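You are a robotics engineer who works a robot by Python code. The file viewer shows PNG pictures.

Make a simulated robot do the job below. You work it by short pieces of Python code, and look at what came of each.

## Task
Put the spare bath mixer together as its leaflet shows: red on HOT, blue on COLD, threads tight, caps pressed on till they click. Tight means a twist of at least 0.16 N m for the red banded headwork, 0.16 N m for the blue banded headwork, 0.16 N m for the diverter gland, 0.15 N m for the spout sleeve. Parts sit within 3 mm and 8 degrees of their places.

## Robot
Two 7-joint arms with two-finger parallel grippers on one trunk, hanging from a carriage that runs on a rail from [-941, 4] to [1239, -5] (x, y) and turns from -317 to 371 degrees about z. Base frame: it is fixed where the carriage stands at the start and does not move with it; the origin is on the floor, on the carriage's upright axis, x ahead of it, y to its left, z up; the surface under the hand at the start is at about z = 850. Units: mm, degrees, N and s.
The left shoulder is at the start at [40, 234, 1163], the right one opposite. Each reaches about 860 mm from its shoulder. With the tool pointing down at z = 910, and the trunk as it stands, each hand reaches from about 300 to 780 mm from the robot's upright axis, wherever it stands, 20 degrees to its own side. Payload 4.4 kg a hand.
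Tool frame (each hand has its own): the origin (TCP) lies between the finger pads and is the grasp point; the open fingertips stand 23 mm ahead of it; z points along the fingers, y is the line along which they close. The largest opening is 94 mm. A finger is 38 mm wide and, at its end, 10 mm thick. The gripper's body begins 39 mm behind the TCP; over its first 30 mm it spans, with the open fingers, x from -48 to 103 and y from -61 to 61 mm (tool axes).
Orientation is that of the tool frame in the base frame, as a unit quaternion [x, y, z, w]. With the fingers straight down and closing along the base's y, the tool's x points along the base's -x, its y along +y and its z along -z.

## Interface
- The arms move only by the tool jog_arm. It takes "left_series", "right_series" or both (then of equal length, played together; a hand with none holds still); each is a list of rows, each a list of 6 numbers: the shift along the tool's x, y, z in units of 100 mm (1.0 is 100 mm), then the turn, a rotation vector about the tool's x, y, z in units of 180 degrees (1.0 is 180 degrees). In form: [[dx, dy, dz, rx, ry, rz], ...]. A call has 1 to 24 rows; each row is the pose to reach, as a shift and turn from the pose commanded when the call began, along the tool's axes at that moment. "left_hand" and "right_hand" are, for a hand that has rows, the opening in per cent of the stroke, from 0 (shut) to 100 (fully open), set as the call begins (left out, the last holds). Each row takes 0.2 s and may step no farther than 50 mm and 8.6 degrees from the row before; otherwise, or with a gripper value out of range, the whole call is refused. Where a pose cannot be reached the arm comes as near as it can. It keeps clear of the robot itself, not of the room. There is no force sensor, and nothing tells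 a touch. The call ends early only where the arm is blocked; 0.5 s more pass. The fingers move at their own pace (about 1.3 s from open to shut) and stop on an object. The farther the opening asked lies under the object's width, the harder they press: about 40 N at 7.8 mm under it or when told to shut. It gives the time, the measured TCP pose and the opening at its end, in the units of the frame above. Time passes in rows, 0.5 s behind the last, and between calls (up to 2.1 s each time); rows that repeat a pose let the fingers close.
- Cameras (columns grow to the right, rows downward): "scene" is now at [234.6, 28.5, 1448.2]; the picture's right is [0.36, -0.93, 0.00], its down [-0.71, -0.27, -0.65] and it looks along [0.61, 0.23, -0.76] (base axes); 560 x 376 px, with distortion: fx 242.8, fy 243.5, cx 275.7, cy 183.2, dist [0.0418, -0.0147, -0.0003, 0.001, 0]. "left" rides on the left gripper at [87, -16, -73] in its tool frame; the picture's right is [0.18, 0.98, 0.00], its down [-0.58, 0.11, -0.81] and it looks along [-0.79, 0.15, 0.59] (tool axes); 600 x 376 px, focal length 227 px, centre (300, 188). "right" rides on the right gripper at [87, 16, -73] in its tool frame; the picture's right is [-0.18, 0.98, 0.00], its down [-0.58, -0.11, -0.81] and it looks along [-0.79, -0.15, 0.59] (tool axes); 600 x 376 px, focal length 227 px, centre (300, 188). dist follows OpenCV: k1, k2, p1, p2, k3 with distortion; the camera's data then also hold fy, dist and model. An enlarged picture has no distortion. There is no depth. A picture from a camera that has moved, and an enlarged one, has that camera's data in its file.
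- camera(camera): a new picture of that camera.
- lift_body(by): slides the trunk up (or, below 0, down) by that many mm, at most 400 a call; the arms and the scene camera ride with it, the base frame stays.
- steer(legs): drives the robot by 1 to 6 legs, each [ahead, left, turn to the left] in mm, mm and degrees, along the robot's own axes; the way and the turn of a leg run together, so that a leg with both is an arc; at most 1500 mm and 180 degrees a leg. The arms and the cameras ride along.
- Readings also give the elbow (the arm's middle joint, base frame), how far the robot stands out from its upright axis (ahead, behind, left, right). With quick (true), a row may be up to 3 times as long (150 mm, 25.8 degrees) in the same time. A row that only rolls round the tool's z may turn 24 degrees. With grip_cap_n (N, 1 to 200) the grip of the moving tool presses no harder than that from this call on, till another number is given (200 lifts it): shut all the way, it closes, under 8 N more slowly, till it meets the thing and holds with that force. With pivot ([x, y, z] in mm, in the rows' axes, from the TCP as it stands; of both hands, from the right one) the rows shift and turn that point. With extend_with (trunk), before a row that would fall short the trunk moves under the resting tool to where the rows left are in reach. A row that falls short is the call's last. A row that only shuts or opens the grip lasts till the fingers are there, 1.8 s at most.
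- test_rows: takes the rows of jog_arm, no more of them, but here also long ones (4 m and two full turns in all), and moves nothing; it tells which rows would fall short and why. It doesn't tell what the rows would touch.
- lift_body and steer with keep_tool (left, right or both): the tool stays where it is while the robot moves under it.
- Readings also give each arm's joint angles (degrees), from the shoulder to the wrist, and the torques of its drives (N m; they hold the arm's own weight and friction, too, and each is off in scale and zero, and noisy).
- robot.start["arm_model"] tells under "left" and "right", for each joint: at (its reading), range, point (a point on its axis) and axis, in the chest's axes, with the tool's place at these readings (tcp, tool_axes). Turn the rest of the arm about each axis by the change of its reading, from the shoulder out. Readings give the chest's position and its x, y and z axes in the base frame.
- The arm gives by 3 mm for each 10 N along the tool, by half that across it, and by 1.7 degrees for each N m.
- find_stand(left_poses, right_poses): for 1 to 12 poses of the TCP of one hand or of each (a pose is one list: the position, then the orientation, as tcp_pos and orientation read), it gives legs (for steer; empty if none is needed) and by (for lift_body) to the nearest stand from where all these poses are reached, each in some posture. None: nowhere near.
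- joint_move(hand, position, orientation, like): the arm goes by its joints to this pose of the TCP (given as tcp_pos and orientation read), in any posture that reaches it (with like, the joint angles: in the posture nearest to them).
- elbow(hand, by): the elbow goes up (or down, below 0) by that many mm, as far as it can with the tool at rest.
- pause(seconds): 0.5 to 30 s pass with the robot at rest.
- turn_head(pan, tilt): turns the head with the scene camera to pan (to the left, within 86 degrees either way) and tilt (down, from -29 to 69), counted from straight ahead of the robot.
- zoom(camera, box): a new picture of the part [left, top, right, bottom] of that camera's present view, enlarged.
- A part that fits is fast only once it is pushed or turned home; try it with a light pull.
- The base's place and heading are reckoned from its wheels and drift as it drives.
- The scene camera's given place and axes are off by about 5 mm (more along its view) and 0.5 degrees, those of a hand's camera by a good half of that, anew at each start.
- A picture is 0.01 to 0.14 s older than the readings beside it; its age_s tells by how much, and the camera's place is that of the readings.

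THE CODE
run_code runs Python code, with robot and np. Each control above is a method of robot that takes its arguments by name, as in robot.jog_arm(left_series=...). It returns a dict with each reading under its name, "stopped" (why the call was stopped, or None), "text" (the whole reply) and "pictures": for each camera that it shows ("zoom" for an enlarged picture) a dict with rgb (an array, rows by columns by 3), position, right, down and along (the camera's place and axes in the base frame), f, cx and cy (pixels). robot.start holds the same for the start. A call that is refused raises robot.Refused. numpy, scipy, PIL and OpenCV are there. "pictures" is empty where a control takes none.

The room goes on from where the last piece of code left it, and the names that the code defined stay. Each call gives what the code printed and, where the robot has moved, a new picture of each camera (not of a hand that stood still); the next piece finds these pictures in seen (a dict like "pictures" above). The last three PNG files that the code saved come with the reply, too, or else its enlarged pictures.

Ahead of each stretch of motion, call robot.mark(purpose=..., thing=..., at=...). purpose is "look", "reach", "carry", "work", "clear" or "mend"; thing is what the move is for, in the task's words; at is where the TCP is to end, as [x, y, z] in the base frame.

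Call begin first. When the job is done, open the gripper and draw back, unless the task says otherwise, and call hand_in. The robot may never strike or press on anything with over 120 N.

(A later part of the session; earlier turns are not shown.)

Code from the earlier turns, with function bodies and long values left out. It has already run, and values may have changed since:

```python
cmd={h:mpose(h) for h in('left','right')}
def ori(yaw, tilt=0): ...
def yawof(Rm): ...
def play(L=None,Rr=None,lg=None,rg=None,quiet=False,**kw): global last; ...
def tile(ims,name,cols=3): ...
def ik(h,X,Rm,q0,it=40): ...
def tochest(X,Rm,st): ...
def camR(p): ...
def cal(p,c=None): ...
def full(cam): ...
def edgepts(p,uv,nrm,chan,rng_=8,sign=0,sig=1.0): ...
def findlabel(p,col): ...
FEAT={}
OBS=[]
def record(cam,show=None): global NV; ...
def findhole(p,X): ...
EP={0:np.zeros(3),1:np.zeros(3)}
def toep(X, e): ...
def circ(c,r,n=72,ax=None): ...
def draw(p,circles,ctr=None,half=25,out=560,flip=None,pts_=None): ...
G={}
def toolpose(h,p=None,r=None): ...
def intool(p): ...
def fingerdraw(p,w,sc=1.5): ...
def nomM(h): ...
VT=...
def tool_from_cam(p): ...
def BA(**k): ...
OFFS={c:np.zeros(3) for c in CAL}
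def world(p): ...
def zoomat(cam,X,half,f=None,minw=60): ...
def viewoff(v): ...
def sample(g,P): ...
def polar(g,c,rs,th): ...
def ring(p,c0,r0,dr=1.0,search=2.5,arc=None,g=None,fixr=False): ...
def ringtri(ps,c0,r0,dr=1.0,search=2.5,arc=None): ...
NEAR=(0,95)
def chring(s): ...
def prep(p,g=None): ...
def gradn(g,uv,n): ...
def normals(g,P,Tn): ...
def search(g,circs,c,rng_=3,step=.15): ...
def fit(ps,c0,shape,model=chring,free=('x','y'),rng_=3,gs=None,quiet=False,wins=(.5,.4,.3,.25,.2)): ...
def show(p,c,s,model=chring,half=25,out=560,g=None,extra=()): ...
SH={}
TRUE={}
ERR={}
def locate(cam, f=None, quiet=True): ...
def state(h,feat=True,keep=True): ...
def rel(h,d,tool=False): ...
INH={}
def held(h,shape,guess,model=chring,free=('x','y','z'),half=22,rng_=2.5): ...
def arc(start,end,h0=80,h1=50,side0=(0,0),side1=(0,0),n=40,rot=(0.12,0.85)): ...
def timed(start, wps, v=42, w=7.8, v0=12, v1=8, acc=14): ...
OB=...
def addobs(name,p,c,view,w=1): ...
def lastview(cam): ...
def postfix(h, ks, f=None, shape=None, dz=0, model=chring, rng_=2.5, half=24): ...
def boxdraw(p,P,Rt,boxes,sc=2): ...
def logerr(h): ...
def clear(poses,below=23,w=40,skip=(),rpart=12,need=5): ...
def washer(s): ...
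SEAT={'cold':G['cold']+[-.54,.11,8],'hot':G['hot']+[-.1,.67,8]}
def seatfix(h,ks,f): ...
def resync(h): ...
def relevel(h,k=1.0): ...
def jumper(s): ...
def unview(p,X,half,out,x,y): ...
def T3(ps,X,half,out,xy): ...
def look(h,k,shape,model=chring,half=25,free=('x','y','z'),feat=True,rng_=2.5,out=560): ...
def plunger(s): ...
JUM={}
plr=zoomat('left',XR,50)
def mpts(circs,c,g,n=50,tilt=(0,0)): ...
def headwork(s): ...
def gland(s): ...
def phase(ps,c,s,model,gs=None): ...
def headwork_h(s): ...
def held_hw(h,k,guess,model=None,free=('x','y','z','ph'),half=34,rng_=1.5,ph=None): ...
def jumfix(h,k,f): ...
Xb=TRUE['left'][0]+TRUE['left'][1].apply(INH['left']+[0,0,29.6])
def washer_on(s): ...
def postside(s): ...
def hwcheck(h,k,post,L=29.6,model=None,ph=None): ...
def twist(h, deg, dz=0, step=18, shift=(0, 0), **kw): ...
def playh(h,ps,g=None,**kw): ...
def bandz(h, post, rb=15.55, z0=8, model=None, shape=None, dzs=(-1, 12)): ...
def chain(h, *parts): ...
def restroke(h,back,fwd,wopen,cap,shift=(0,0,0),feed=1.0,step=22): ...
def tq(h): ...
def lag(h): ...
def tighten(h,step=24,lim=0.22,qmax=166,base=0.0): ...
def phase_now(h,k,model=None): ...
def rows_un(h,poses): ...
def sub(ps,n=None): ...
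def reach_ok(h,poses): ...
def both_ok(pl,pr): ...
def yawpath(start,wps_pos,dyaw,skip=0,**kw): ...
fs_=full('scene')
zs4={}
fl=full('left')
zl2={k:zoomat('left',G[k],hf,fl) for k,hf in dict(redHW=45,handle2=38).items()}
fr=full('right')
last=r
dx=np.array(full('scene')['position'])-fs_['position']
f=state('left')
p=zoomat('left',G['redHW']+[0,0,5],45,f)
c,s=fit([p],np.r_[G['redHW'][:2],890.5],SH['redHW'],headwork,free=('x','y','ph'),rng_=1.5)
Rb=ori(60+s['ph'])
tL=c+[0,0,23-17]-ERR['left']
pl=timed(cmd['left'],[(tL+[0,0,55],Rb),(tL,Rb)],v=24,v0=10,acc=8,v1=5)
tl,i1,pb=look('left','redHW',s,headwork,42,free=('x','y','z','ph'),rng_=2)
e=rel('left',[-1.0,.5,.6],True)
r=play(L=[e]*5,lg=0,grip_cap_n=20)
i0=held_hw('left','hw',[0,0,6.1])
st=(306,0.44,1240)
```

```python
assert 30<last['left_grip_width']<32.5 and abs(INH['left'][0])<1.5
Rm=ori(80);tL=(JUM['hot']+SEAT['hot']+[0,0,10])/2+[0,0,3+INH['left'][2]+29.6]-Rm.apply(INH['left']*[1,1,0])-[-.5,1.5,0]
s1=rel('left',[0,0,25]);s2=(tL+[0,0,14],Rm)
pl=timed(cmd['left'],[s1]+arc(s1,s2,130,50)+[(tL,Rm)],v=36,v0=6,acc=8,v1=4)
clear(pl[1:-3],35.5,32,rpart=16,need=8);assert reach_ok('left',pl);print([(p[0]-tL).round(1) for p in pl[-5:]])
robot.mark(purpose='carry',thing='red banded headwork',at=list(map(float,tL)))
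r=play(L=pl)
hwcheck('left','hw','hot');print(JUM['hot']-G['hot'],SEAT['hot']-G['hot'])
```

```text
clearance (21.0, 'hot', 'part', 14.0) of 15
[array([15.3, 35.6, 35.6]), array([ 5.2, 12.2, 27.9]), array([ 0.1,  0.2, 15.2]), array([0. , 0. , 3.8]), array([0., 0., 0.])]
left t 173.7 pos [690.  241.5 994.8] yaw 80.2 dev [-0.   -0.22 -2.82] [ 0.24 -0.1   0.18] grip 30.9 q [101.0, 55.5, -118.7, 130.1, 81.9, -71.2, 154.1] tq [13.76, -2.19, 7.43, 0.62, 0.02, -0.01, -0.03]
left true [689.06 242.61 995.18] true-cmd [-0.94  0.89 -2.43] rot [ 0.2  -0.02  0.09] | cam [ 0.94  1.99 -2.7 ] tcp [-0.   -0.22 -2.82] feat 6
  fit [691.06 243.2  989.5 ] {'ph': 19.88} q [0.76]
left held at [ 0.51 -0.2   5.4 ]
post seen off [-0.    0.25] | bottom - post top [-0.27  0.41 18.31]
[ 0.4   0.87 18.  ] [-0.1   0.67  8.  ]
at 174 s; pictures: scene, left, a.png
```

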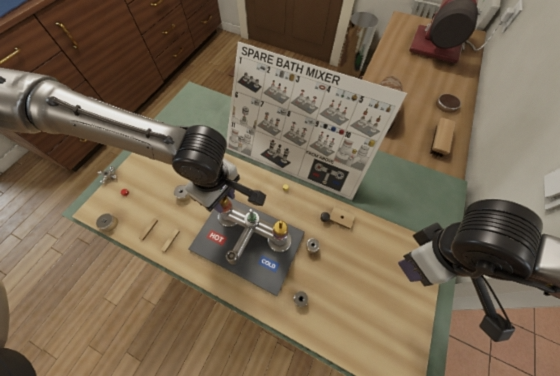

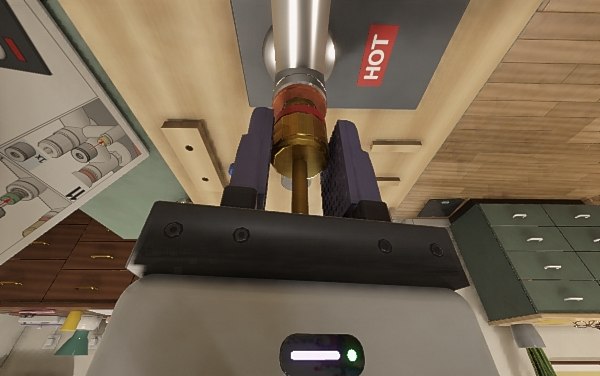

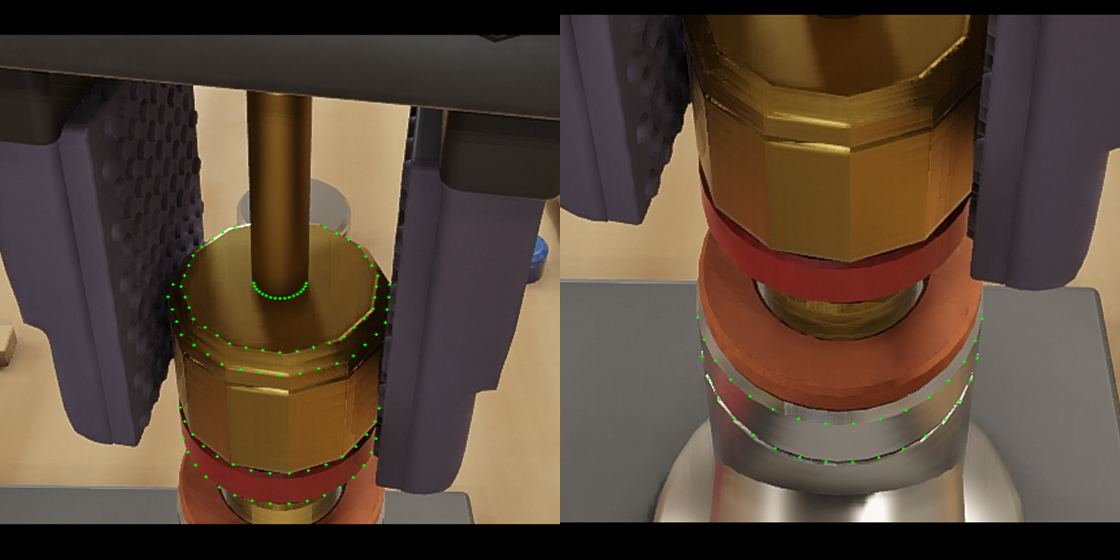

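```python
robot.mark(purpose='work',thing='red banded headwork',at=list(map(float,TRUE['left'][0]-[0,0,9])))
r=playh('left',timed(cmd['left'],[rel('left',[.3,0,-2]),rel('left',[.3,0,-11.3])],v=4,v0=3,v1=2,acc=2))
state('left');z,i0=bandz('left','hot',dzs=(2,19));assert z<11.5
r=playh('left',twist('left',316,step=20))
state('left');z,i1=bandz('left','hot',dzs=(2,14));tile([i0,i1,held_hw('left','hw',INH['left'])],'a',3)
```

```text
left t 174.7 pos [689.3 243.2 987.8] yaw 80.0 dev [-1.    1.48  1.48] [0.25 0.06 0.02] grip 30.9 q [100.0, 55.1, -118.9, 129.7, 81.0, -70.7, 154.3] tq [10.12, -1.72, 5.14, 0.43, -0.42, -0.14, 0.06]
left true [689.19 242.   988.56] true-cmd [-1.12  0.28  2.24] rot [0.23 0.05 0.06] | cam [-1.1  -0.08  2.54] tcp [-1.    1.48  1.48] feat 6
lower edge over post top 9.95 score 0.83 post off [-0.2   0.27]
left t 178.6 pos [689.7 242.9 986.8] yaw 124.2 dev [-0.6   1.18  0.48] [0.15 0.05 0.21] grip 30.9 q [105.0, 52.7, -126.5, 129.4, 81.2, -65.5, -160.7] tq [12.2, -3.83, 6.09, 0.92, -0.3, 0.14, -0.09]
left true [689.72 242.49 986.08] true-cmd [-0.58  0.76 -0.23] rot [ 0.17 -0.02  0.09] | cam [ 0.91  0.78 -0.05] tcp [-0.6   1.18  0.48] feat 2
lower edge over post top 8.80 score 0.85 post off [0.77 0.32]
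  fit [691.91 241.83 980.79] {'ph': 3.304} q [0.86]
left held at [ 0.95 -0.18  5.47]
at 179 s; pictures: scene, left, a.png
```

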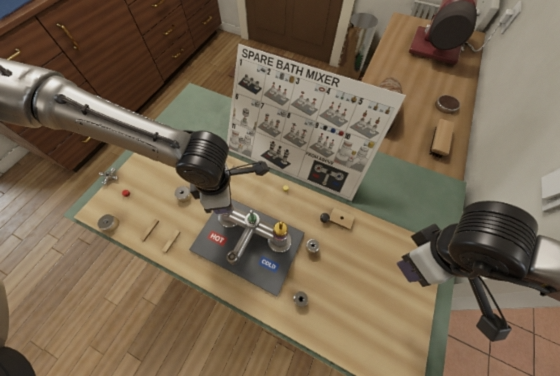

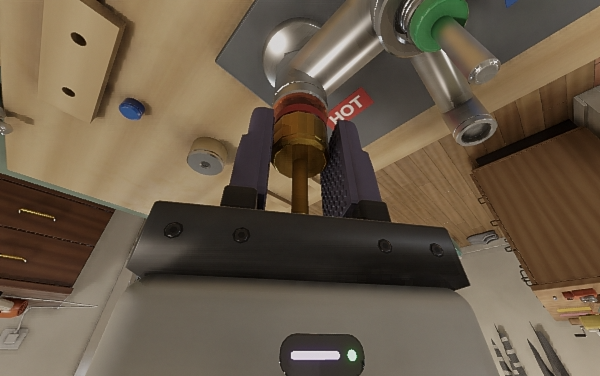

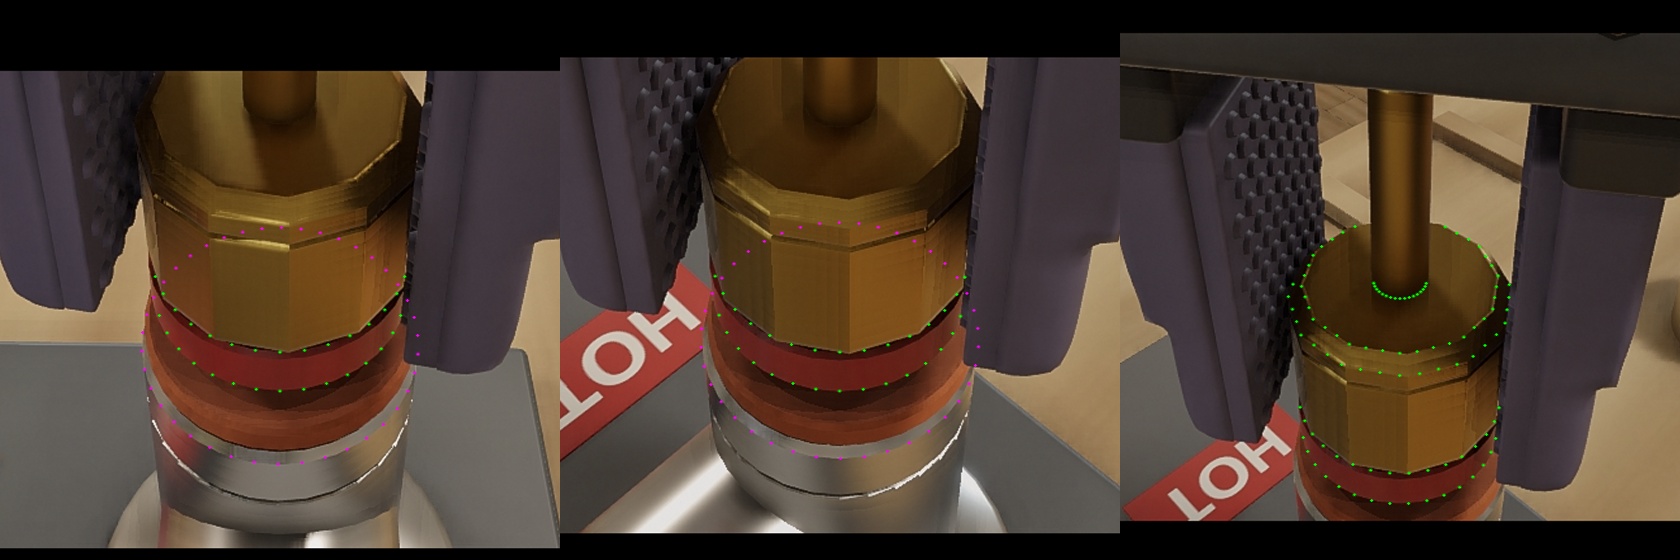

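```python
robot.mark(purpose='work',thing='red banded headwork',at=list(map(float,TRUE['left'][0]-[0,0,4])))
ims=[];sh=(0,-.8,.3)
for i in range(3):
    r=restroke('left',327,327,42,18,shift=sh,feed=1.4)
    assert not r['stopped']
    state('left');z,i1=bandz('left','hot',dzs=(2,14));held_hw('left','hw',[.5,0,4.5],rng_=2.5);ims.append(i1)
    sh=tuple(ori(85).apply([np.clip(INH['left'][0]-.4,-1,1)*.7,0,0]))
    if z<4.3 or tq('left')<-.2: break
tile(ims,'a',3)
```

```text
regrip 31.2 q7 164.1 [689.6, 241.6, 984.5]
left t 188.5 pos [689.5 241.8 983.6] yaw 123.9 dev [-0.8   0.88 -1.62] [-0.1   0.05 -0.05] grip 31.2 q [106.0, 52.3, -127.7, 129.3, 81.7, -64.6, -161.0] tq [14.35, -4.66, 8.44, 1.25, -0.13, 0.58, -0.03]
left true [689.09 241.8  983.18] true-cmd [-1.22  0.88 -2.04] rot [-0.01  0.07 -0.13] | cam [-0.06  0.77 -1.96] tcp [-0.8   0.88 -1.62] feat 2
lower edge over post top 7.60 score 0.87 post off [-0.15  0.02]
  fit [690.94 240.92 980.28] {'ph': 6.134} q [0.82]
left held at [ 1.03 -0.15  2.98]
regrip 31.2 q7 163.7 [690.6, 241.8, 984.9]
left t 198.5 pos [689.7 241.3 982.8] yaw 124.1 dev [-0.56  0.82 -1.02] [0.16 0.05 0.05] grip 31.2 q [102.2, 53.4, -123.8, 129.2, 80.2, -67.1, -160.7] tq [12.66, -3.76, 7.04, 2.3, 0.25, 0.18, -0.11]
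left true [689.51 241.56 983.25] true-cmd [-0.76  1.08 -0.57] rot [ 0.02  0.04 -0.01] | cam [ 0.27  0.43 -0.65] tcp [-0.56  0.82 -1.02] feat 2
lower edge over post top 6.35 score 0.87 post off [-0.31  0.37]
  fit [690.96 240.62 979.29] {'ph': 9.088} q [0.83]
left held at [ 0.48 -0.2   3.88]
regrip 31.1 q7 164.4 [691.2, 239.8, 982.1]
left t 208.7 pos [690.1 241.  981.6] yaw 124.2 dev [-0.16  0.57 -0.82] [ 0.1  -0.05  0.21] grip 31.1 q [103.0, 53.1, -124.6, 129.2, 80.4, -66.6, -160.6] tq [13.72, -3.89, 7.88, 2.97, 0.32, 0.11, -0.02]
left true [689.81 241.02 980.49] true-cmd [-0.45  0.59 -1.93] rot [ 0.28 -0.06  0.02] | cam [ 0.89  1.59 -1.37] tcp [-0.16  0.57 -0.82] feat 2
lower edge over post top 4.85 score 0.91 post off [0.08 0.15]
  fit [691.36 242.2  977.93] {'ph': 11.84} q [0.82]
left held at [-0.02 -0.26  3.11]
at 209 s; pictures: scene, left, a.png
```

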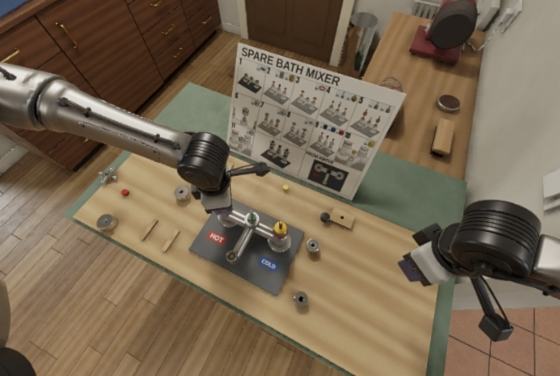

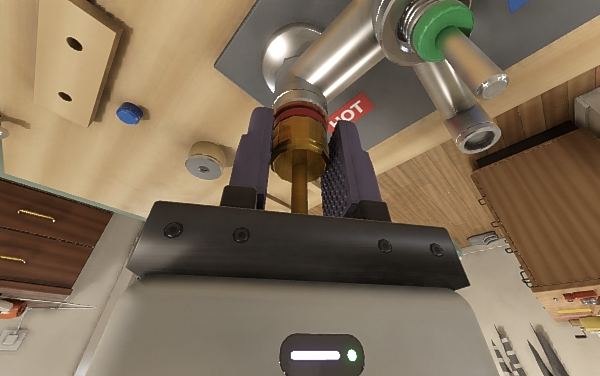

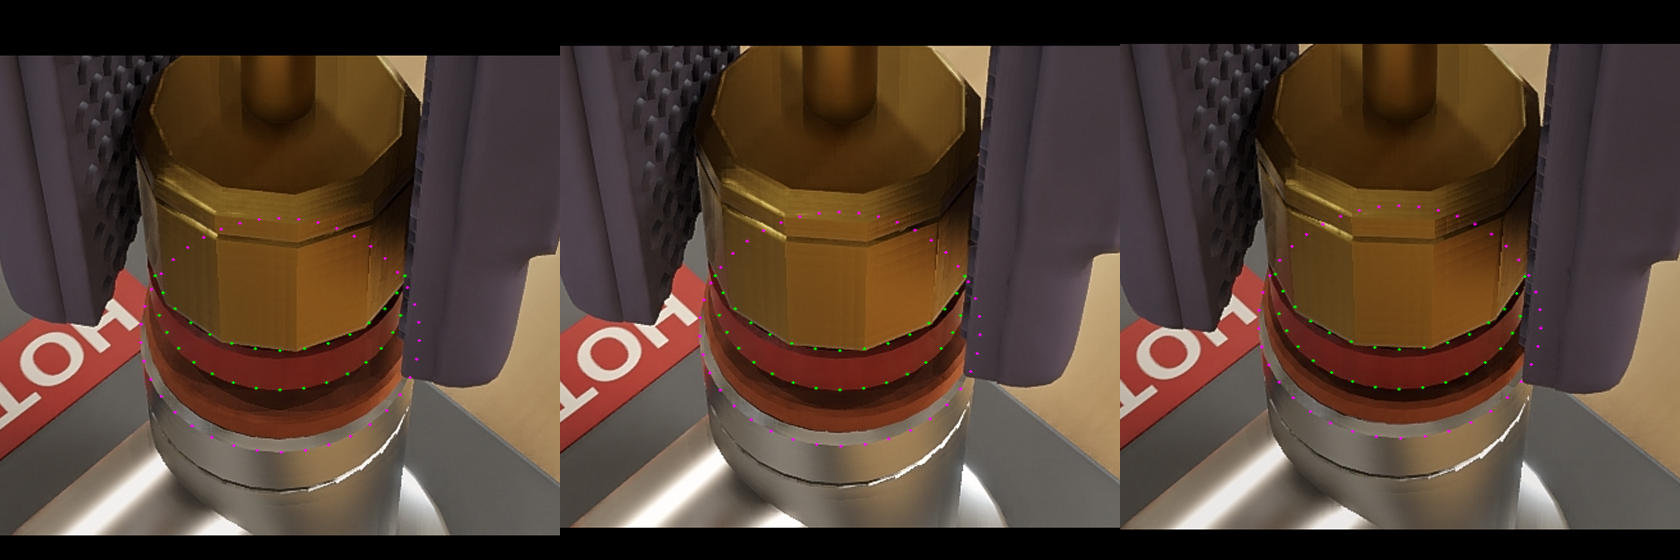

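```python
robot.mark(purpose='work',thing='red banded headwork',at=list(map(float,TRUE['left'][0]-[0,0,1])))
r=restroke('left',307.6,135,42,30,shift=(0,.2,.6),feed=.6)
def tighten(h,step=10,lim=0.33,qmax=166,base=0.0,nmax=14):
    sg=-1 if h=='left' else 1
    for i in range(nmax):
        if sg*(tq(h)-base)>=lim or sg*last[h+'_joint angles'][6]+step>qmax: break
        playh(h,twist(h,step,step=step),quiet=True);print('q7',last[h+'_joint angles'][6],'torque',tq(h),'lag %.2f'%lag(h),'grip',last[h+'_grip_width'])
tighten('left',12,.33,base=-.05)
state('left');z,i1=bandz('left','hot',dzs=(2,14));print('flat, yaw',phase_now('left','hw'));tile([i1],'a',1)
```

```text
regrip 30.8 q7 144.9 [690.3, 241.0, 981.8]
left t 216.5 pos [689.5 242.3 981.5] yaw -63.1 dev [-0.76  1.67 -0.92] [0.22 0.13 0.31] grip 30.8 q [95.0, 55.9, -114.9, 129.1, 78.8, -72.4, 10.8] tq [13.15, -3.19, 7.86, 1.4, -0.21, 0.45, -0.31]
q7 -0.6 torque -0.31 lag -0.77 grip 31.6
q7 -12.7 torque -0.17 lag -0.32 grip 31.7
q7 -24.9 torque -0.19 lag -0.48 grip 30.9
q7 -36.4 torque -0.36 lag -0.62 grip 31.2
q7 -48.5 torque -0.11 lag -0.63 grip 31.6
q7 -60.2 torque -0.27 lag -0.83 grip 31.2
q7 -72.5 torque -0.27 lag -0.28 grip 31.5
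q7 -84.2 torque -0.31 lag -0.60 grip 30.9
q7 -96.4 torque -0.24 lag -0.46 grip 31.4
q7 -107.8 torque -0.22 lag -0.54 grip 31.5
q7 -120.0 torque -0.28 lag -0.58 grip 31.0
q7 -131.7 torque -0.25 lag -0.69 grip 31.6
q7 -144.2 torque -0.03 lag -0.25 grip 30.6
q7 -155.6 torque -0.33 lag -0.73 grip 31.2
left true [689.5  242.69 980.62] true-cmd [-0.76  2.06 -1.8 ] rot [0.06 0.05 0.63] | cam [ 0.65  2.51 -1.7 ] tcp [-0.66  1.27 -1.82] feat 2
lower edge over post top 4.15 score 0.92 post off [0.32 0.78]
flat, yaw (19.641924588846123, np.float64(129.23339771442105))
at 225 s; pictures: scene, left, a.png
```

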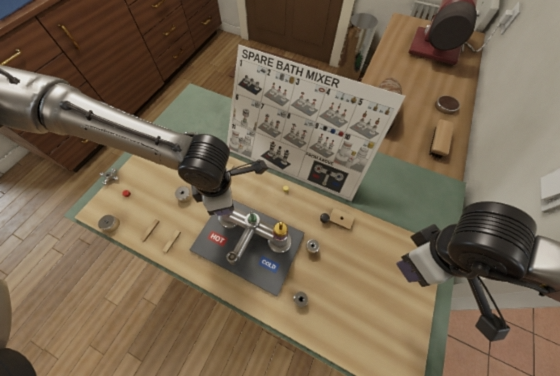

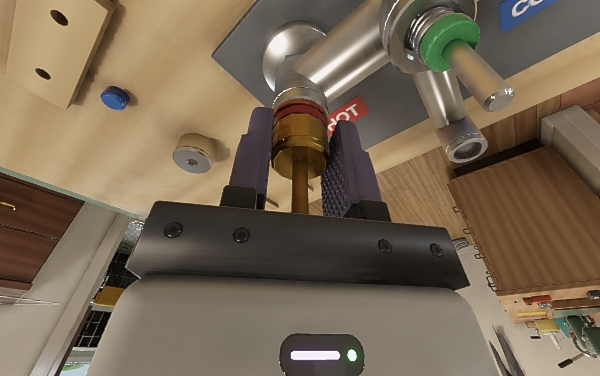

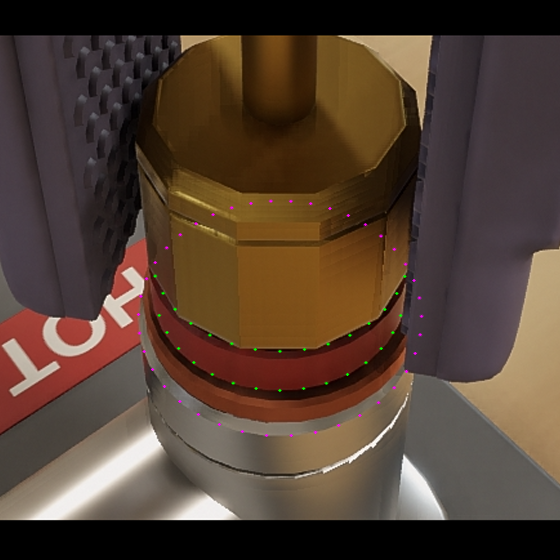

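```python
OB['hot']=[*G['hot'][:2],18,976];OB['hsp']=[*G['hot'][:2],4,1010];OB['gland']=[*G['gland'][:2],17,887]
y0=yawof(cmd['left'][1])-360;s1=rel('left',[0,0,58]);tL=np.array([655,400,1062.])
pl=[cmd['left']]*2+yawpath(cmd['left'],[s1[0]]+[p for p,_ in arc(s1,(tL,s1[1]),25,0)],-25-y0,1,v=20,v0=8,acc=6,v1=4)
Rg=ori(20.2);tR=G['gland']+[0,0,23-12];s2=(tR+[0,0,20]-[1.2,0,.5],Rg)
pr=timed(cmd['right'],arc(cmd['right'],s2,-10,70)+[(s2[0]-[0,0,20],Rg)],v=32,v0=8,acc=9,v1=5)
clear(pl[9:],23,46,need=8,rpart=0);clear(pr,23,46,['gland'],0,need=8);assert both_ok(pl,pr)
robot.mark(purpose='reach',thing='diverter gland',at=list(map(float,tR)))
r=play(L=pl,Rr=pr,lg=60,rg=46)
tr,i1,pgl=look('right','gland',SH['gland'],gland,26,free=('x','y','z','ph'),rng_=2)
f=state('left');record('scene')
pL=zoomat('left',SEAT['mid']+[0,0,25],40,f);pS=zoomat('scene',SEAT['mid']+[0,0,22],35,None,50)
c,s=fit([pL,pS],JUM['mid'],SH['green'],plunger,free=('x','y','z','tx','ty'),rng_=0,wins=(1,.8,.6,.4,.3,.3));print(c-G['mid'])
tile([i1,show(pL,c,s,plunger,half=45),show(pS,c,s,plunger,half=35)],'a',3)
```

```text
clearance (14.9, 'hsp', 'fing', 0.0) of 20
clearance (13.8, 'cold', 'rail', 10.0) of 11
every row is in reach | least gap 236 29 11
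left t 231.5 pos [ 655.   400.3 1060.2] yaw -24.5 dev [ 0.   0.3 -1.8] [0.25 0.06 0.51] grip 60.4 q [112.5, 85.1, -118.3, 130.4, 87.5, -84.5, 20.0] tq [6.84, -7.51, 8.04, 0.83, -0.1, -0.11, -0.04]
right t 231.5 pos [712.5  10.4 898.7] yaw 19.9 dev [ 2.58 -0.14  1.31] [ 0.07  0.25 -0.28] grip 45.8 q [76.7, 15.3, -105.9, 104.8, -107.7, 75.0, -106.0] tq [20.21, -0.98, 7.96, 1.11, 0.03, -0.02, 0.14]
right true [711.57  10.53 898.07] true-cmd [ 1.65 -0.01  0.68] rot [-0.01  0.23 -0.24] | cam [0.72 0.12 0.06] tcp [ 2.58 -0.14  1.31] feat 0
  fit [710.74  10.56 886.83] {'ph': 19.828} q [0.65]
gland in tool [ 0.73  0.3  11.25]
left true [ 654.64  399.86 1060.3 ] true-cmd [-0.36 -0.14 -1.7 ] rot [0.28 0.09 0.35] | cam [-0.28  0.21 -2.34] tcp [ 0.   0.3 -1.8] feat 7
scene 88 [('cold', array([ 0.4, -0.2, -0. ])), ('hot', array([ 0.3, -0.1,  0. ])), ('h0', array([ 0.1, -0. ,  0. ])), ('h1', array([ 0.2, -0.1,  0. ]))]
  fit [689.22 164.46 959.77] {'tx': -0.001, 'ty': 0.002} q [0.57, 0.57]
[ 0.08 -2.48 17.82]
at 232 s; pictures: scene, right, left, a.png
```

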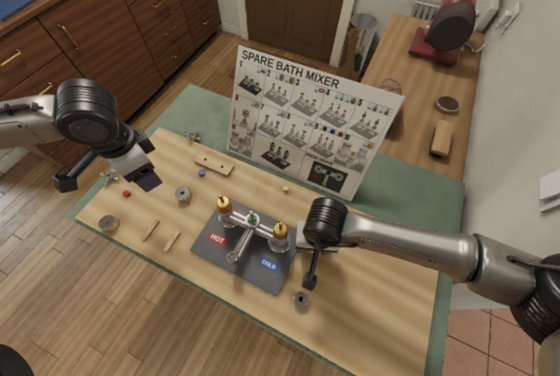

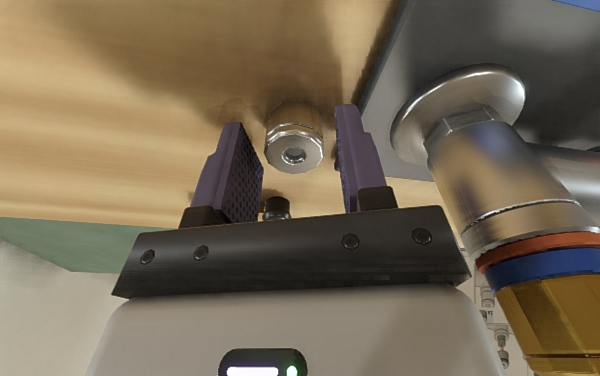

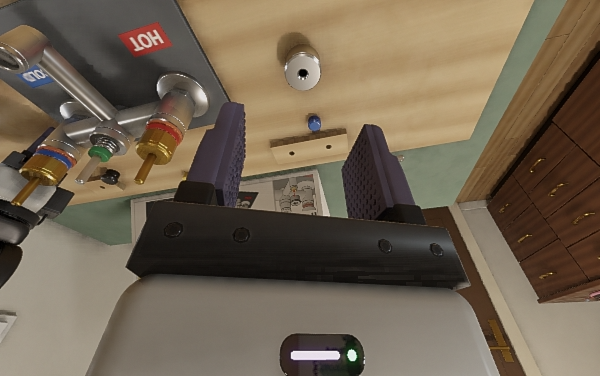

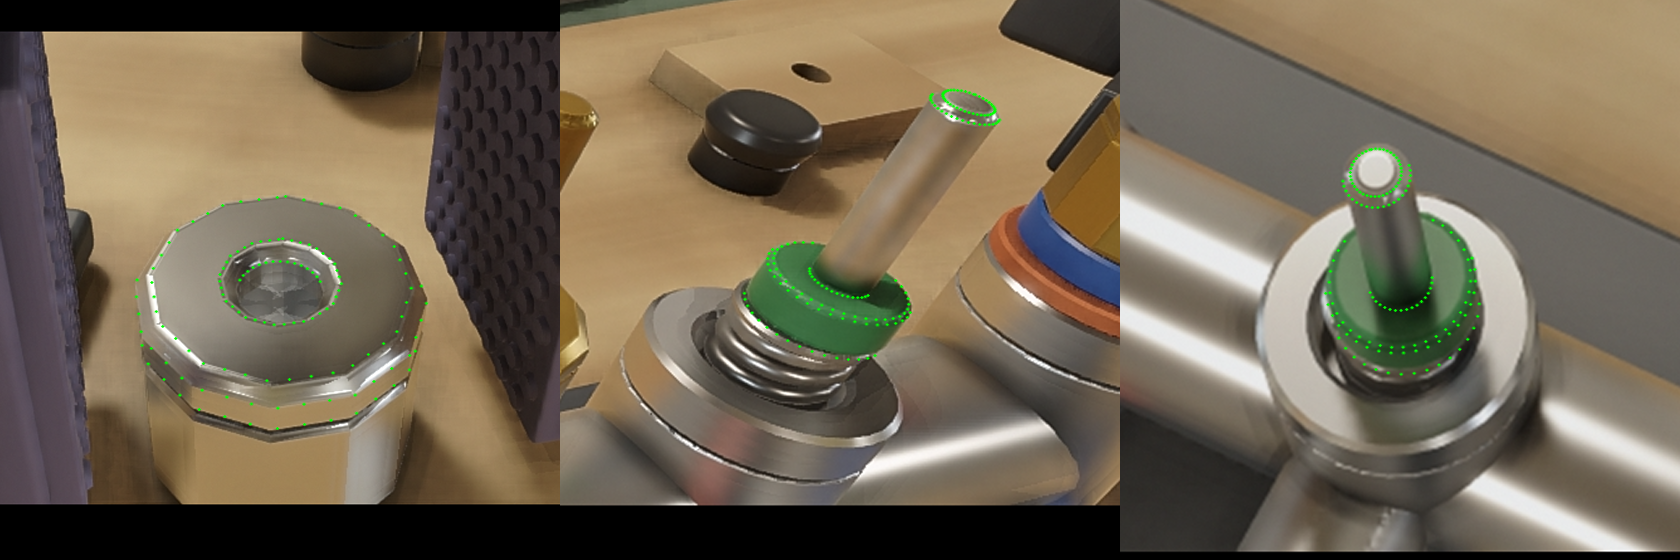

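```python
JUM['mid']=c.copy();relevel('right',.7)
e=(rel('right',[.45,.2,0],True)[0],ori(20))
robot.mark(purpose='reach',thing='diverter gland',at=list(map(float,e[0])))
r=play(Rr=[e]*5,rg=0,grip_cap_n=20)
i0=held_hw('right','gland',[0,0,11.2],gland,half=26);assert 31<r['right_grip_width']<34 and abs(INH['right'][0])<1.3
OB.pop('gland');OB['rod'][:2]=JUM['mid'][:2]
st=(306,0.44,1240);print(ik('right',*tochest(np.r_[G['mid'][:2],990],ori(77),st),[85,0,-100,90,-92,80,-150])[0])
Rm=ori(76);tR=np.r_[JUM['mid'][:2],996+5+INH['right'][2]+26]-Rm.apply(INH['right']*[1,1,0])-[1.2,.1,0]
s1=rel('right',[0,0,70])
pr=timed(cmd['right'],[s1]+arc(s1,(tR,Rm),130,35,side0=(25,0),side1=(30,0),rot=(.2,.95)),v=30,v0=6,acc=8,v1=5)
clear(pr[:-1],37.3,33,rpart=17,need=6);assert reach_ok('right',pr)
robot.mark(purpose='carry',thing='diverter gland',at=list(map(float,tR)))
r=play(Rr=pr)
f=state('right');i1=held_hw('right','gland',INH['right'],gland,half=26)
def disc(s): return [(s['ro']-s['co'],0,(0,140)),(s['ro'],-s['co'],NEAR),(s['ro'],-s['h1'],(0,75)),(s['rs'],0,(0,80))]
p=zoomat('right',JUM['mid']+[0,0,8],32,f);c,s=fit([p],JUM['mid'],SH['green'],disc,rng_=2)
Xb=TRUE['right'][0]+TRUE['right'][1].apply(INH['right']);print('gland top - plunger (as seen)',Xb-c,'seen-known',c-JUM['mid'])
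pL=zoomat('left',Xb-[0,0,20],35)
tile([i1,show(p,c,s,disc,half=38),draw(pL,[(Xb-[0,0,26],16.1),(np.r_[JUM['mid'][:2],995.9],3)],half=35)],'a',3)
```

```text
right t 232.6 pos [712.4  10.9 898.6] yaw 19.9 dev [2.97 0.33 1.21] [ 0.07  0.25 -0.08] grip 31.8 q [76.7, 15.2, -105.9, 104.7, -107.7, 75.0, -105.9] tq [20.46, -1.66, 7.97, 1.03, 0.08, -0.09, 0.15]
  fit [708.98  11.52 887.99] {'ph': 21.744} q [0.67]
right held at [ 1.32  0.3  10.8 ]
Traceback (most recent call last):
  File "code98", line 6, in <module>
    i0=held_hw('right','gland',[0,0,11.2],gland,half=26);assert 31<r['right_grip_width']<34 and abs(INH['right'][0])<1.3
                                                                ^^^^^^^^^^^^^^^^^^^^^^^^^^^^^^^^^^^^^^^^^^^^^^^^^^^^^^^^
AssertionError
at 233 s; pictures: scene, right, 1003_zoom.png
```

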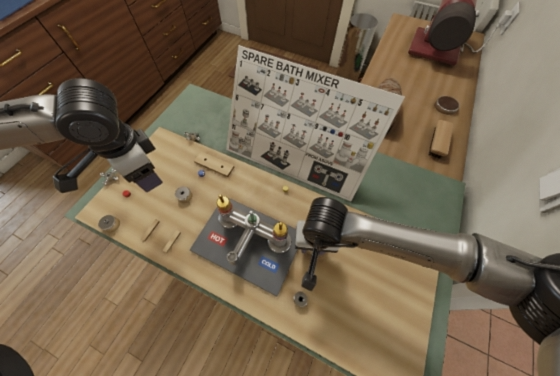

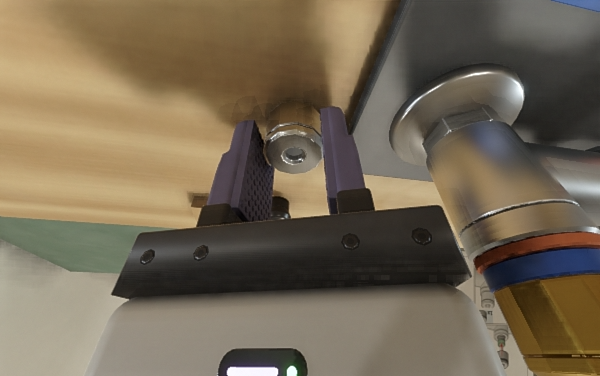

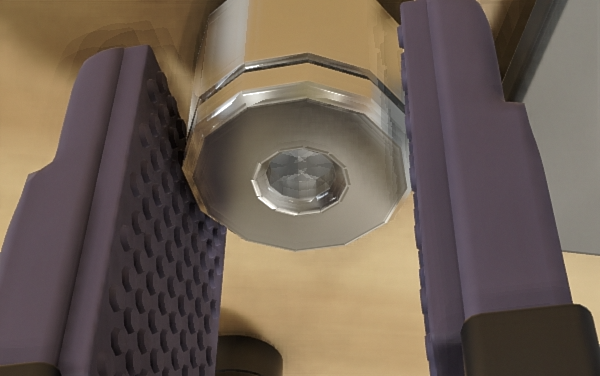

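```python
f=full('right');P,Rt=tool_from_cam(f);o=OFFS['right'];OFFS['right']=np.zeros(3);X=P+Rt.apply([.8,.2,11.25]);p=zoomat('right',X,26,f);OFFS['right']=o
c,s=fit([p],X,dict(SH['gland'],ph=21,hg=5.6),gland,free=('x','y','ro','ri','co','ci','hg','ph'),rng_=1,wins=(.7,.5,.4,.3,.2));SH['gland']=s;INH['right']=Rt.inv().apply(c-P);print(INH['right']);i0=show(p,c,s,gland)
OB.pop('gland');OB['rod'][:2]=JUM['mid'][:2]
st=(306,0.44,1240);print(ik('right',*tochest(np.r_[G['mid'][:2],990],ori(77),st),[85,0,-100,90,-92,80,-150])[0])
Rm=ori(76);tR=np.r_[JUM['mid'][:2],996+5+INH['right'][2]+26]-Rm.apply(INH['right']*[1,1,0])-[1.2,.1,0]
s1=rel('right',[0,0,70])
pr=timed(cmd['right'],[s1]+arc(s1,(tR,Rm),130,35,side0=(25,0),side1=(30,0),rot=(.2,.95)),v=30,v0=6,acc=8,v1=5)
clear(pr[:-1],37.3,33,rpart=17,need=6);assert reach_ok('right',pr)
robot.mark(purpose='carry',thing='diverter gland',at=list(map(float,tR)))
r=play(Rr=pr)
f=state('right');i1=held_hw('right','gland',INH['right'],gland,half=26,free=('x','y','ph'))
def disc(s): return [(s['ro']-s['co'],0,(0,140)),(s['ro'],-s['co'],NEAR),(s['ro'],-s['h1'],(0,75)),(s['rs'],0,(0,80))]
p=zoomat('right',JUM['mid']+[0,0,8],32,f);c,s=fit([p],JUM['mid'],SH['green'],disc,rng_=2)
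Xb=TRUE['right'][0]+TRUE['right'][1].apply(INH['right']);print('gland top - plunger (as seen)',Xb-c,'seen-known',c-JUM['mid'])
pL=zoomat('left',Xb-[0,0,20],35)
tile([i1,show(p,c,s,disc,half=38),draw(pL,[(Xb-[0,0,26],16.1),(np.r_[JUM['mid'][:2],995.9],3)],half=35)],'a',3)
```

```text
fit [709.28  11.44 887.53] {'ro': 15.705, 'ri': 4.657, 'co': 1.427, 'ci': 1.435, 'hg': 5.064, 'ph': 20.451} q [0.68]
[ 1.06  0.12 11.25]
[  86.53   -7.23 -100.8    91.63  -93.8    79.76 -157.03]
clearance (7.7, 'rod', 'part', 14.0) of 15
right t 236.2 pos [ 689.5  163.2 1038.4] yaw 76.0 dev [ 1.1  -2.16  0.15] [-0.09 -0.07  0.03] grip 31.8 q [87.9, -6.4, -95.4, 93.0, -92.4, 85.0, -156.0] tq [20.2, -0.26, 8.86, -0.53, 0.03, -0.08, 0.13]
right true [ 689.26  163.74 1039.07] true-cmd [ 0.86 -1.62  0.82] rot [-0.07 -0.04  0.09] | cam [ 1.   -2.95  0.68] tcp [ 1.1  -2.16  0.15] feat 5
  fit [ 689.06  161.32 1027.68] {'ph': 14.99} q [0.69]
right held at [ 1.13  0.08 11.25]
  fit [689.47 164.3  959.77] {} q [0.57]
gland top - plunger (as seen) [-0.56 -1.65 68.06] seen-known [ 0.25 -0.16  0.  ]
at 236 s; pictures: scene, right, a.png
```

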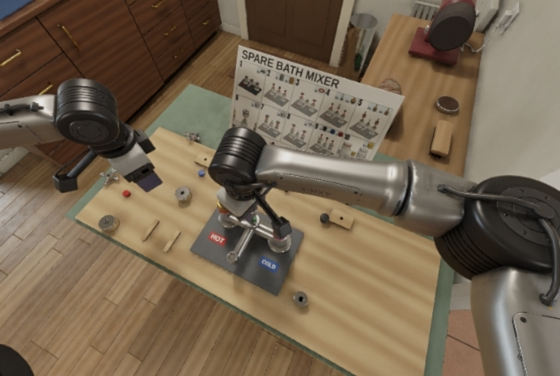

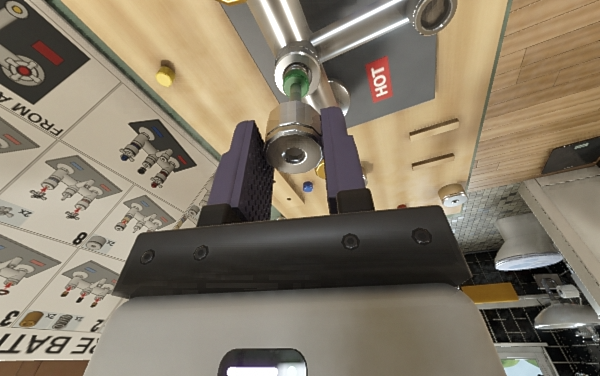

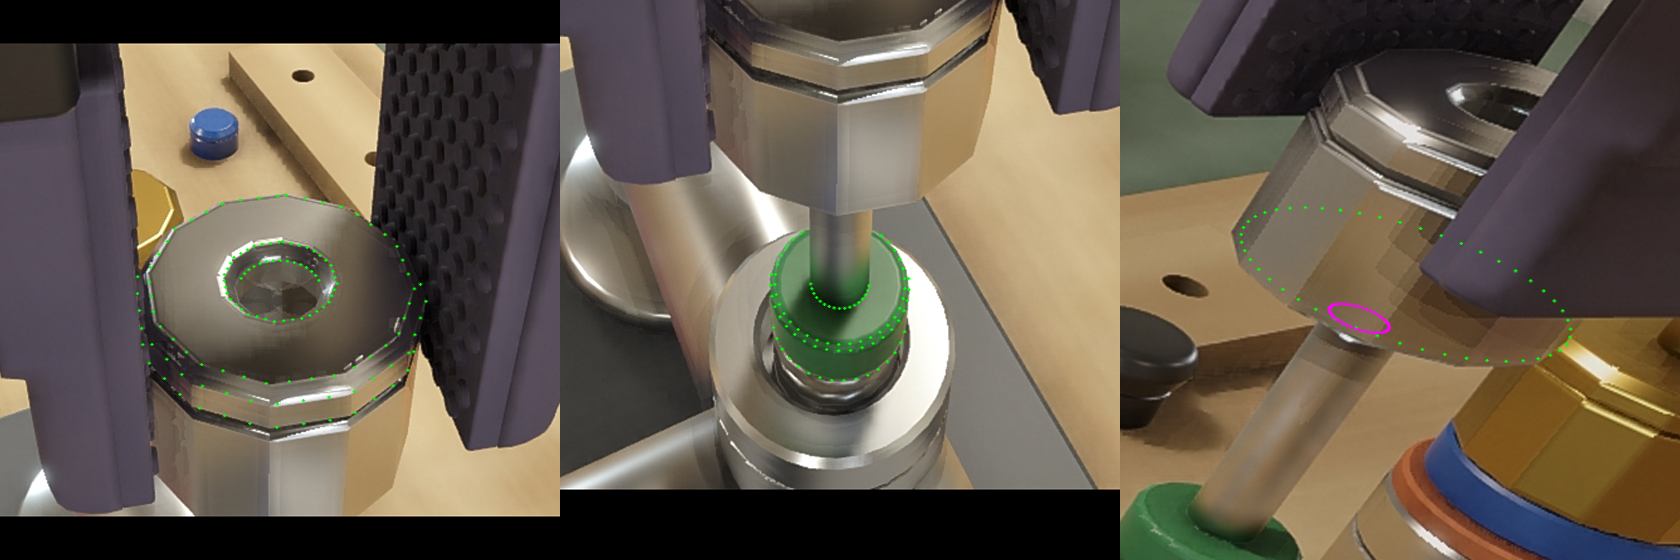

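```python
e=rel('right',[.35,1.4,-22.5]);robot.mark(purpose='carry',thing='diverter gland',at=list(map(float,e[0])))
r=play(Rr=timed(cmd['right'],[rel('right',[.35,1.4,-4]),e],v=8,v0=4,v1=3,acc=3))
def glandcheck(seen_disc=True):
    f=state('right');ims=[held_hw('right','gland',INH['right'],gland,half=26,free=('x','y','ph'))]
    Xb=TRUE['right'][0]+TRUE['right'][1].apply(INH['right'])
    p=zoomat('right',JUM['mid']+[0,0,0],32,f)
    if seen_disc:
        c,s=fit([p],JUM['mid'],SH['green'],disc,rng_=2);print('gland top - plunger (as seen)',Xb-c,'seen-known',c-JUM['mid']);ims.append(show(p,c,s,disc,half=38))
    else: ims.append(draw(p,[(G['mid'],17)],half=38))
    print('gland top - post',Xb-G['mid'])
    pL=zoomat('left',Xb-[0,0,20],40);ims.append(draw(pL,[(Xb-[0,0,26],16.1),(G['mid'],17)],half=42));tile(ims,'a',3)
glandcheck()
```

```text
right t 237.6 pos [ 691.7  166.  1015.8] yaw 75.9 dev [ 2.95 -0.76  0.05] [-0.09 -0.07 -0.13] grip 31.8 q [86.1, -6.8, -97.2, 91.9, -94.1, 83.5, -156.3] tq [20.18, -0.46, 8.61, -0.5, -0.04, -0.07, 0.13]
right true [ 690.21  165.41 1016.33] true-cmd [ 1.46 -1.36  0.57] rot [-0.03  0.01 -0.09] | cam [ 0.53 -1.71  1.8 ] tcp [ 2.95 -0.76  0.05] feat 5
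  fit [ 688.92  163.97 1006.3 ] {'ph': 14.458} q [0.72]
right held at [ 1.13  0.08 11.25]
  fit [689.35 164.48 959.77] {} q [0.53]
gland top - plunger (as seen) [ 0.5  -0.16 45.31] seen-known [0.13 0.02 0.  ]
gland top - post [ 0.71 -2.61 63.13]
at 238 s; pictures: scene, right, a.png
```

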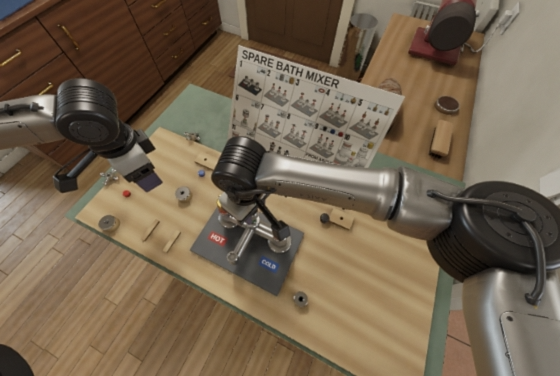

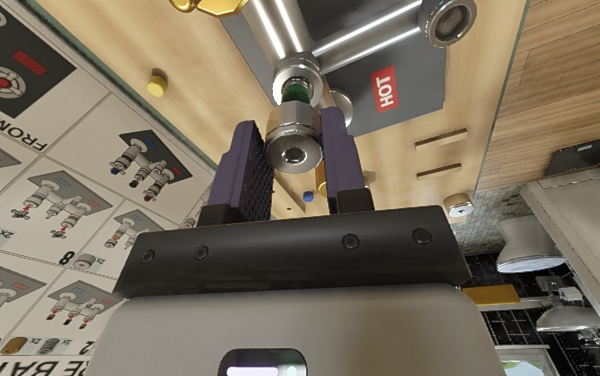

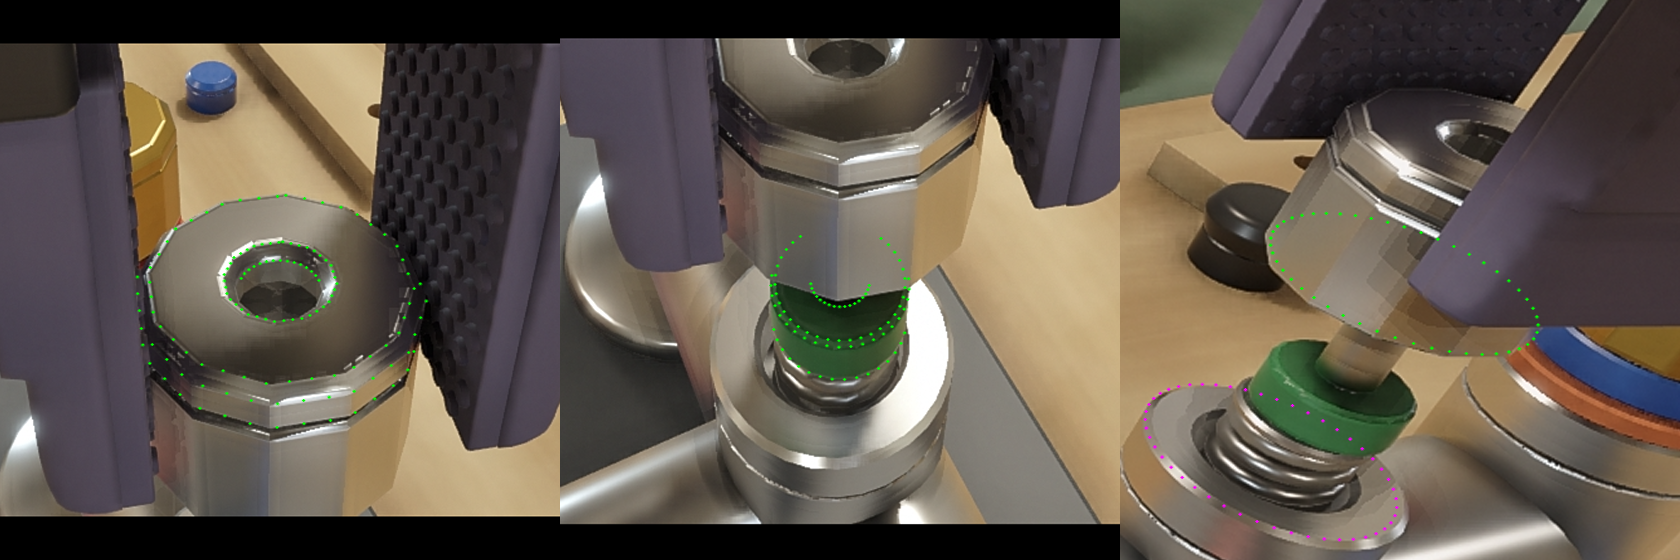

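```python
e=rel('right',[-.25,.2,-16.5]);robot.mark(purpose='carry',thing='diverter gland',at=list(map(float,e[0])))
r=play(Rr=timed(cmd['right'],[rel('right',[-.25,.2,-2]),e],v=4,v0=2,v1=3,acc=1.5))
glandcheck(False)
```

```text
right t 239.2 pos [688.9 167.  999.9] yaw 75.9 dev [0.4  0.04 0.65] [-0.09 -0.07 -0.13] grip 31.8 q [84.8, -7.1, -98.5, 91.2, -95.4, 82.3, -156.3] tq [20.1, -1.56, 8.76, -0.33, -0.03, -0.06, 0.11]
right true [ 689.18  166.78 1000.33] true-cmd [ 0.68 -0.18  1.08] rot [-0.06 -0.11 -0.07] | cam [ 0.11 -1.03  1.64] tcp [0.4  0.04 0.65] feat 5
  fit [688.26 164.92 989.64] {'ph': 14.249} q [0.6]
right held at [ 1.06  0.11 11.25]
gland top - post [-0.31 -1.17 47.13]
at 239 s; pictures: scene, right, a.png
```

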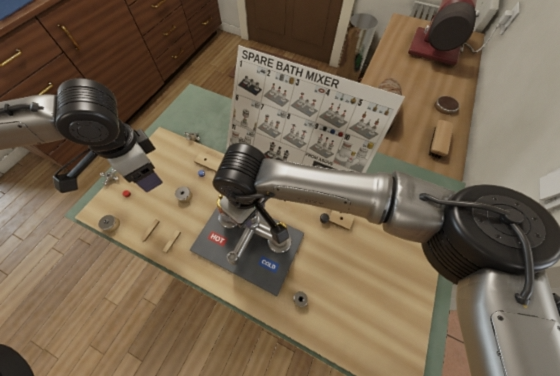

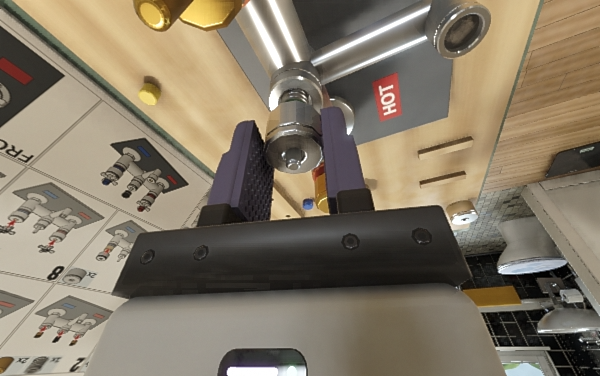

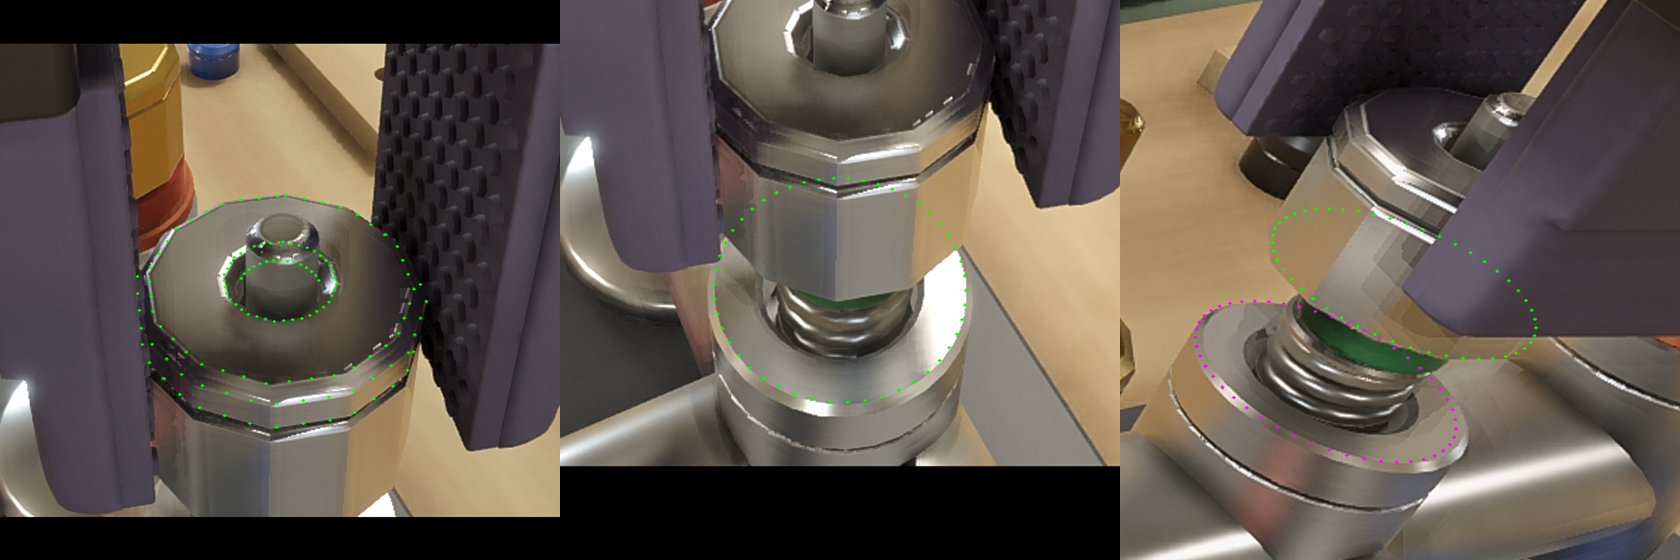

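```python
e=rel('right',[.15,.7,-17]);robot.mark(purpose='carry',thing='diverter gland',at=list(map(float,e[0])))
r=play(Rr=timed(cmd['right'],[rel('right',[0,-.2,-5]),rel('right',[.15,.5,-10]),rel('right',[.15,.7,-13]),e],v=3,v0=2,v1=2,acc=1))
glandcheck(False)
```

```text
right t 240.8 pos [690.2 166.4 985.5] yaw 75.9 dev [ 1.55 -1.26  3.25] [-0.09 -0.07 -0.13] grip 31.8 q [83.5, -7.3, -99.8, 90.6, -96.5, 81.3, -156.6] tq [18.77, -1.3, 7.0, -1.0, -0.42, -0.16, 0.12]
right true [689.18 166.95 985.6 ] true-cmd [ 0.53 -0.72  3.35] rot [-0.15 -0.04 -0.02] | cam [ 1.11 -1.52  2.27] tcp [ 1.55 -1.26  3.25] feat 4
  fit [689.24 164.7  973.27] {'ph': 14.843} q [0.6]
right held at [ 1.5   0.17 11.25]
gland top - post [-0.48 -1.43 32.4 ]
at 241 s; pictures: scene, right, a.png
```

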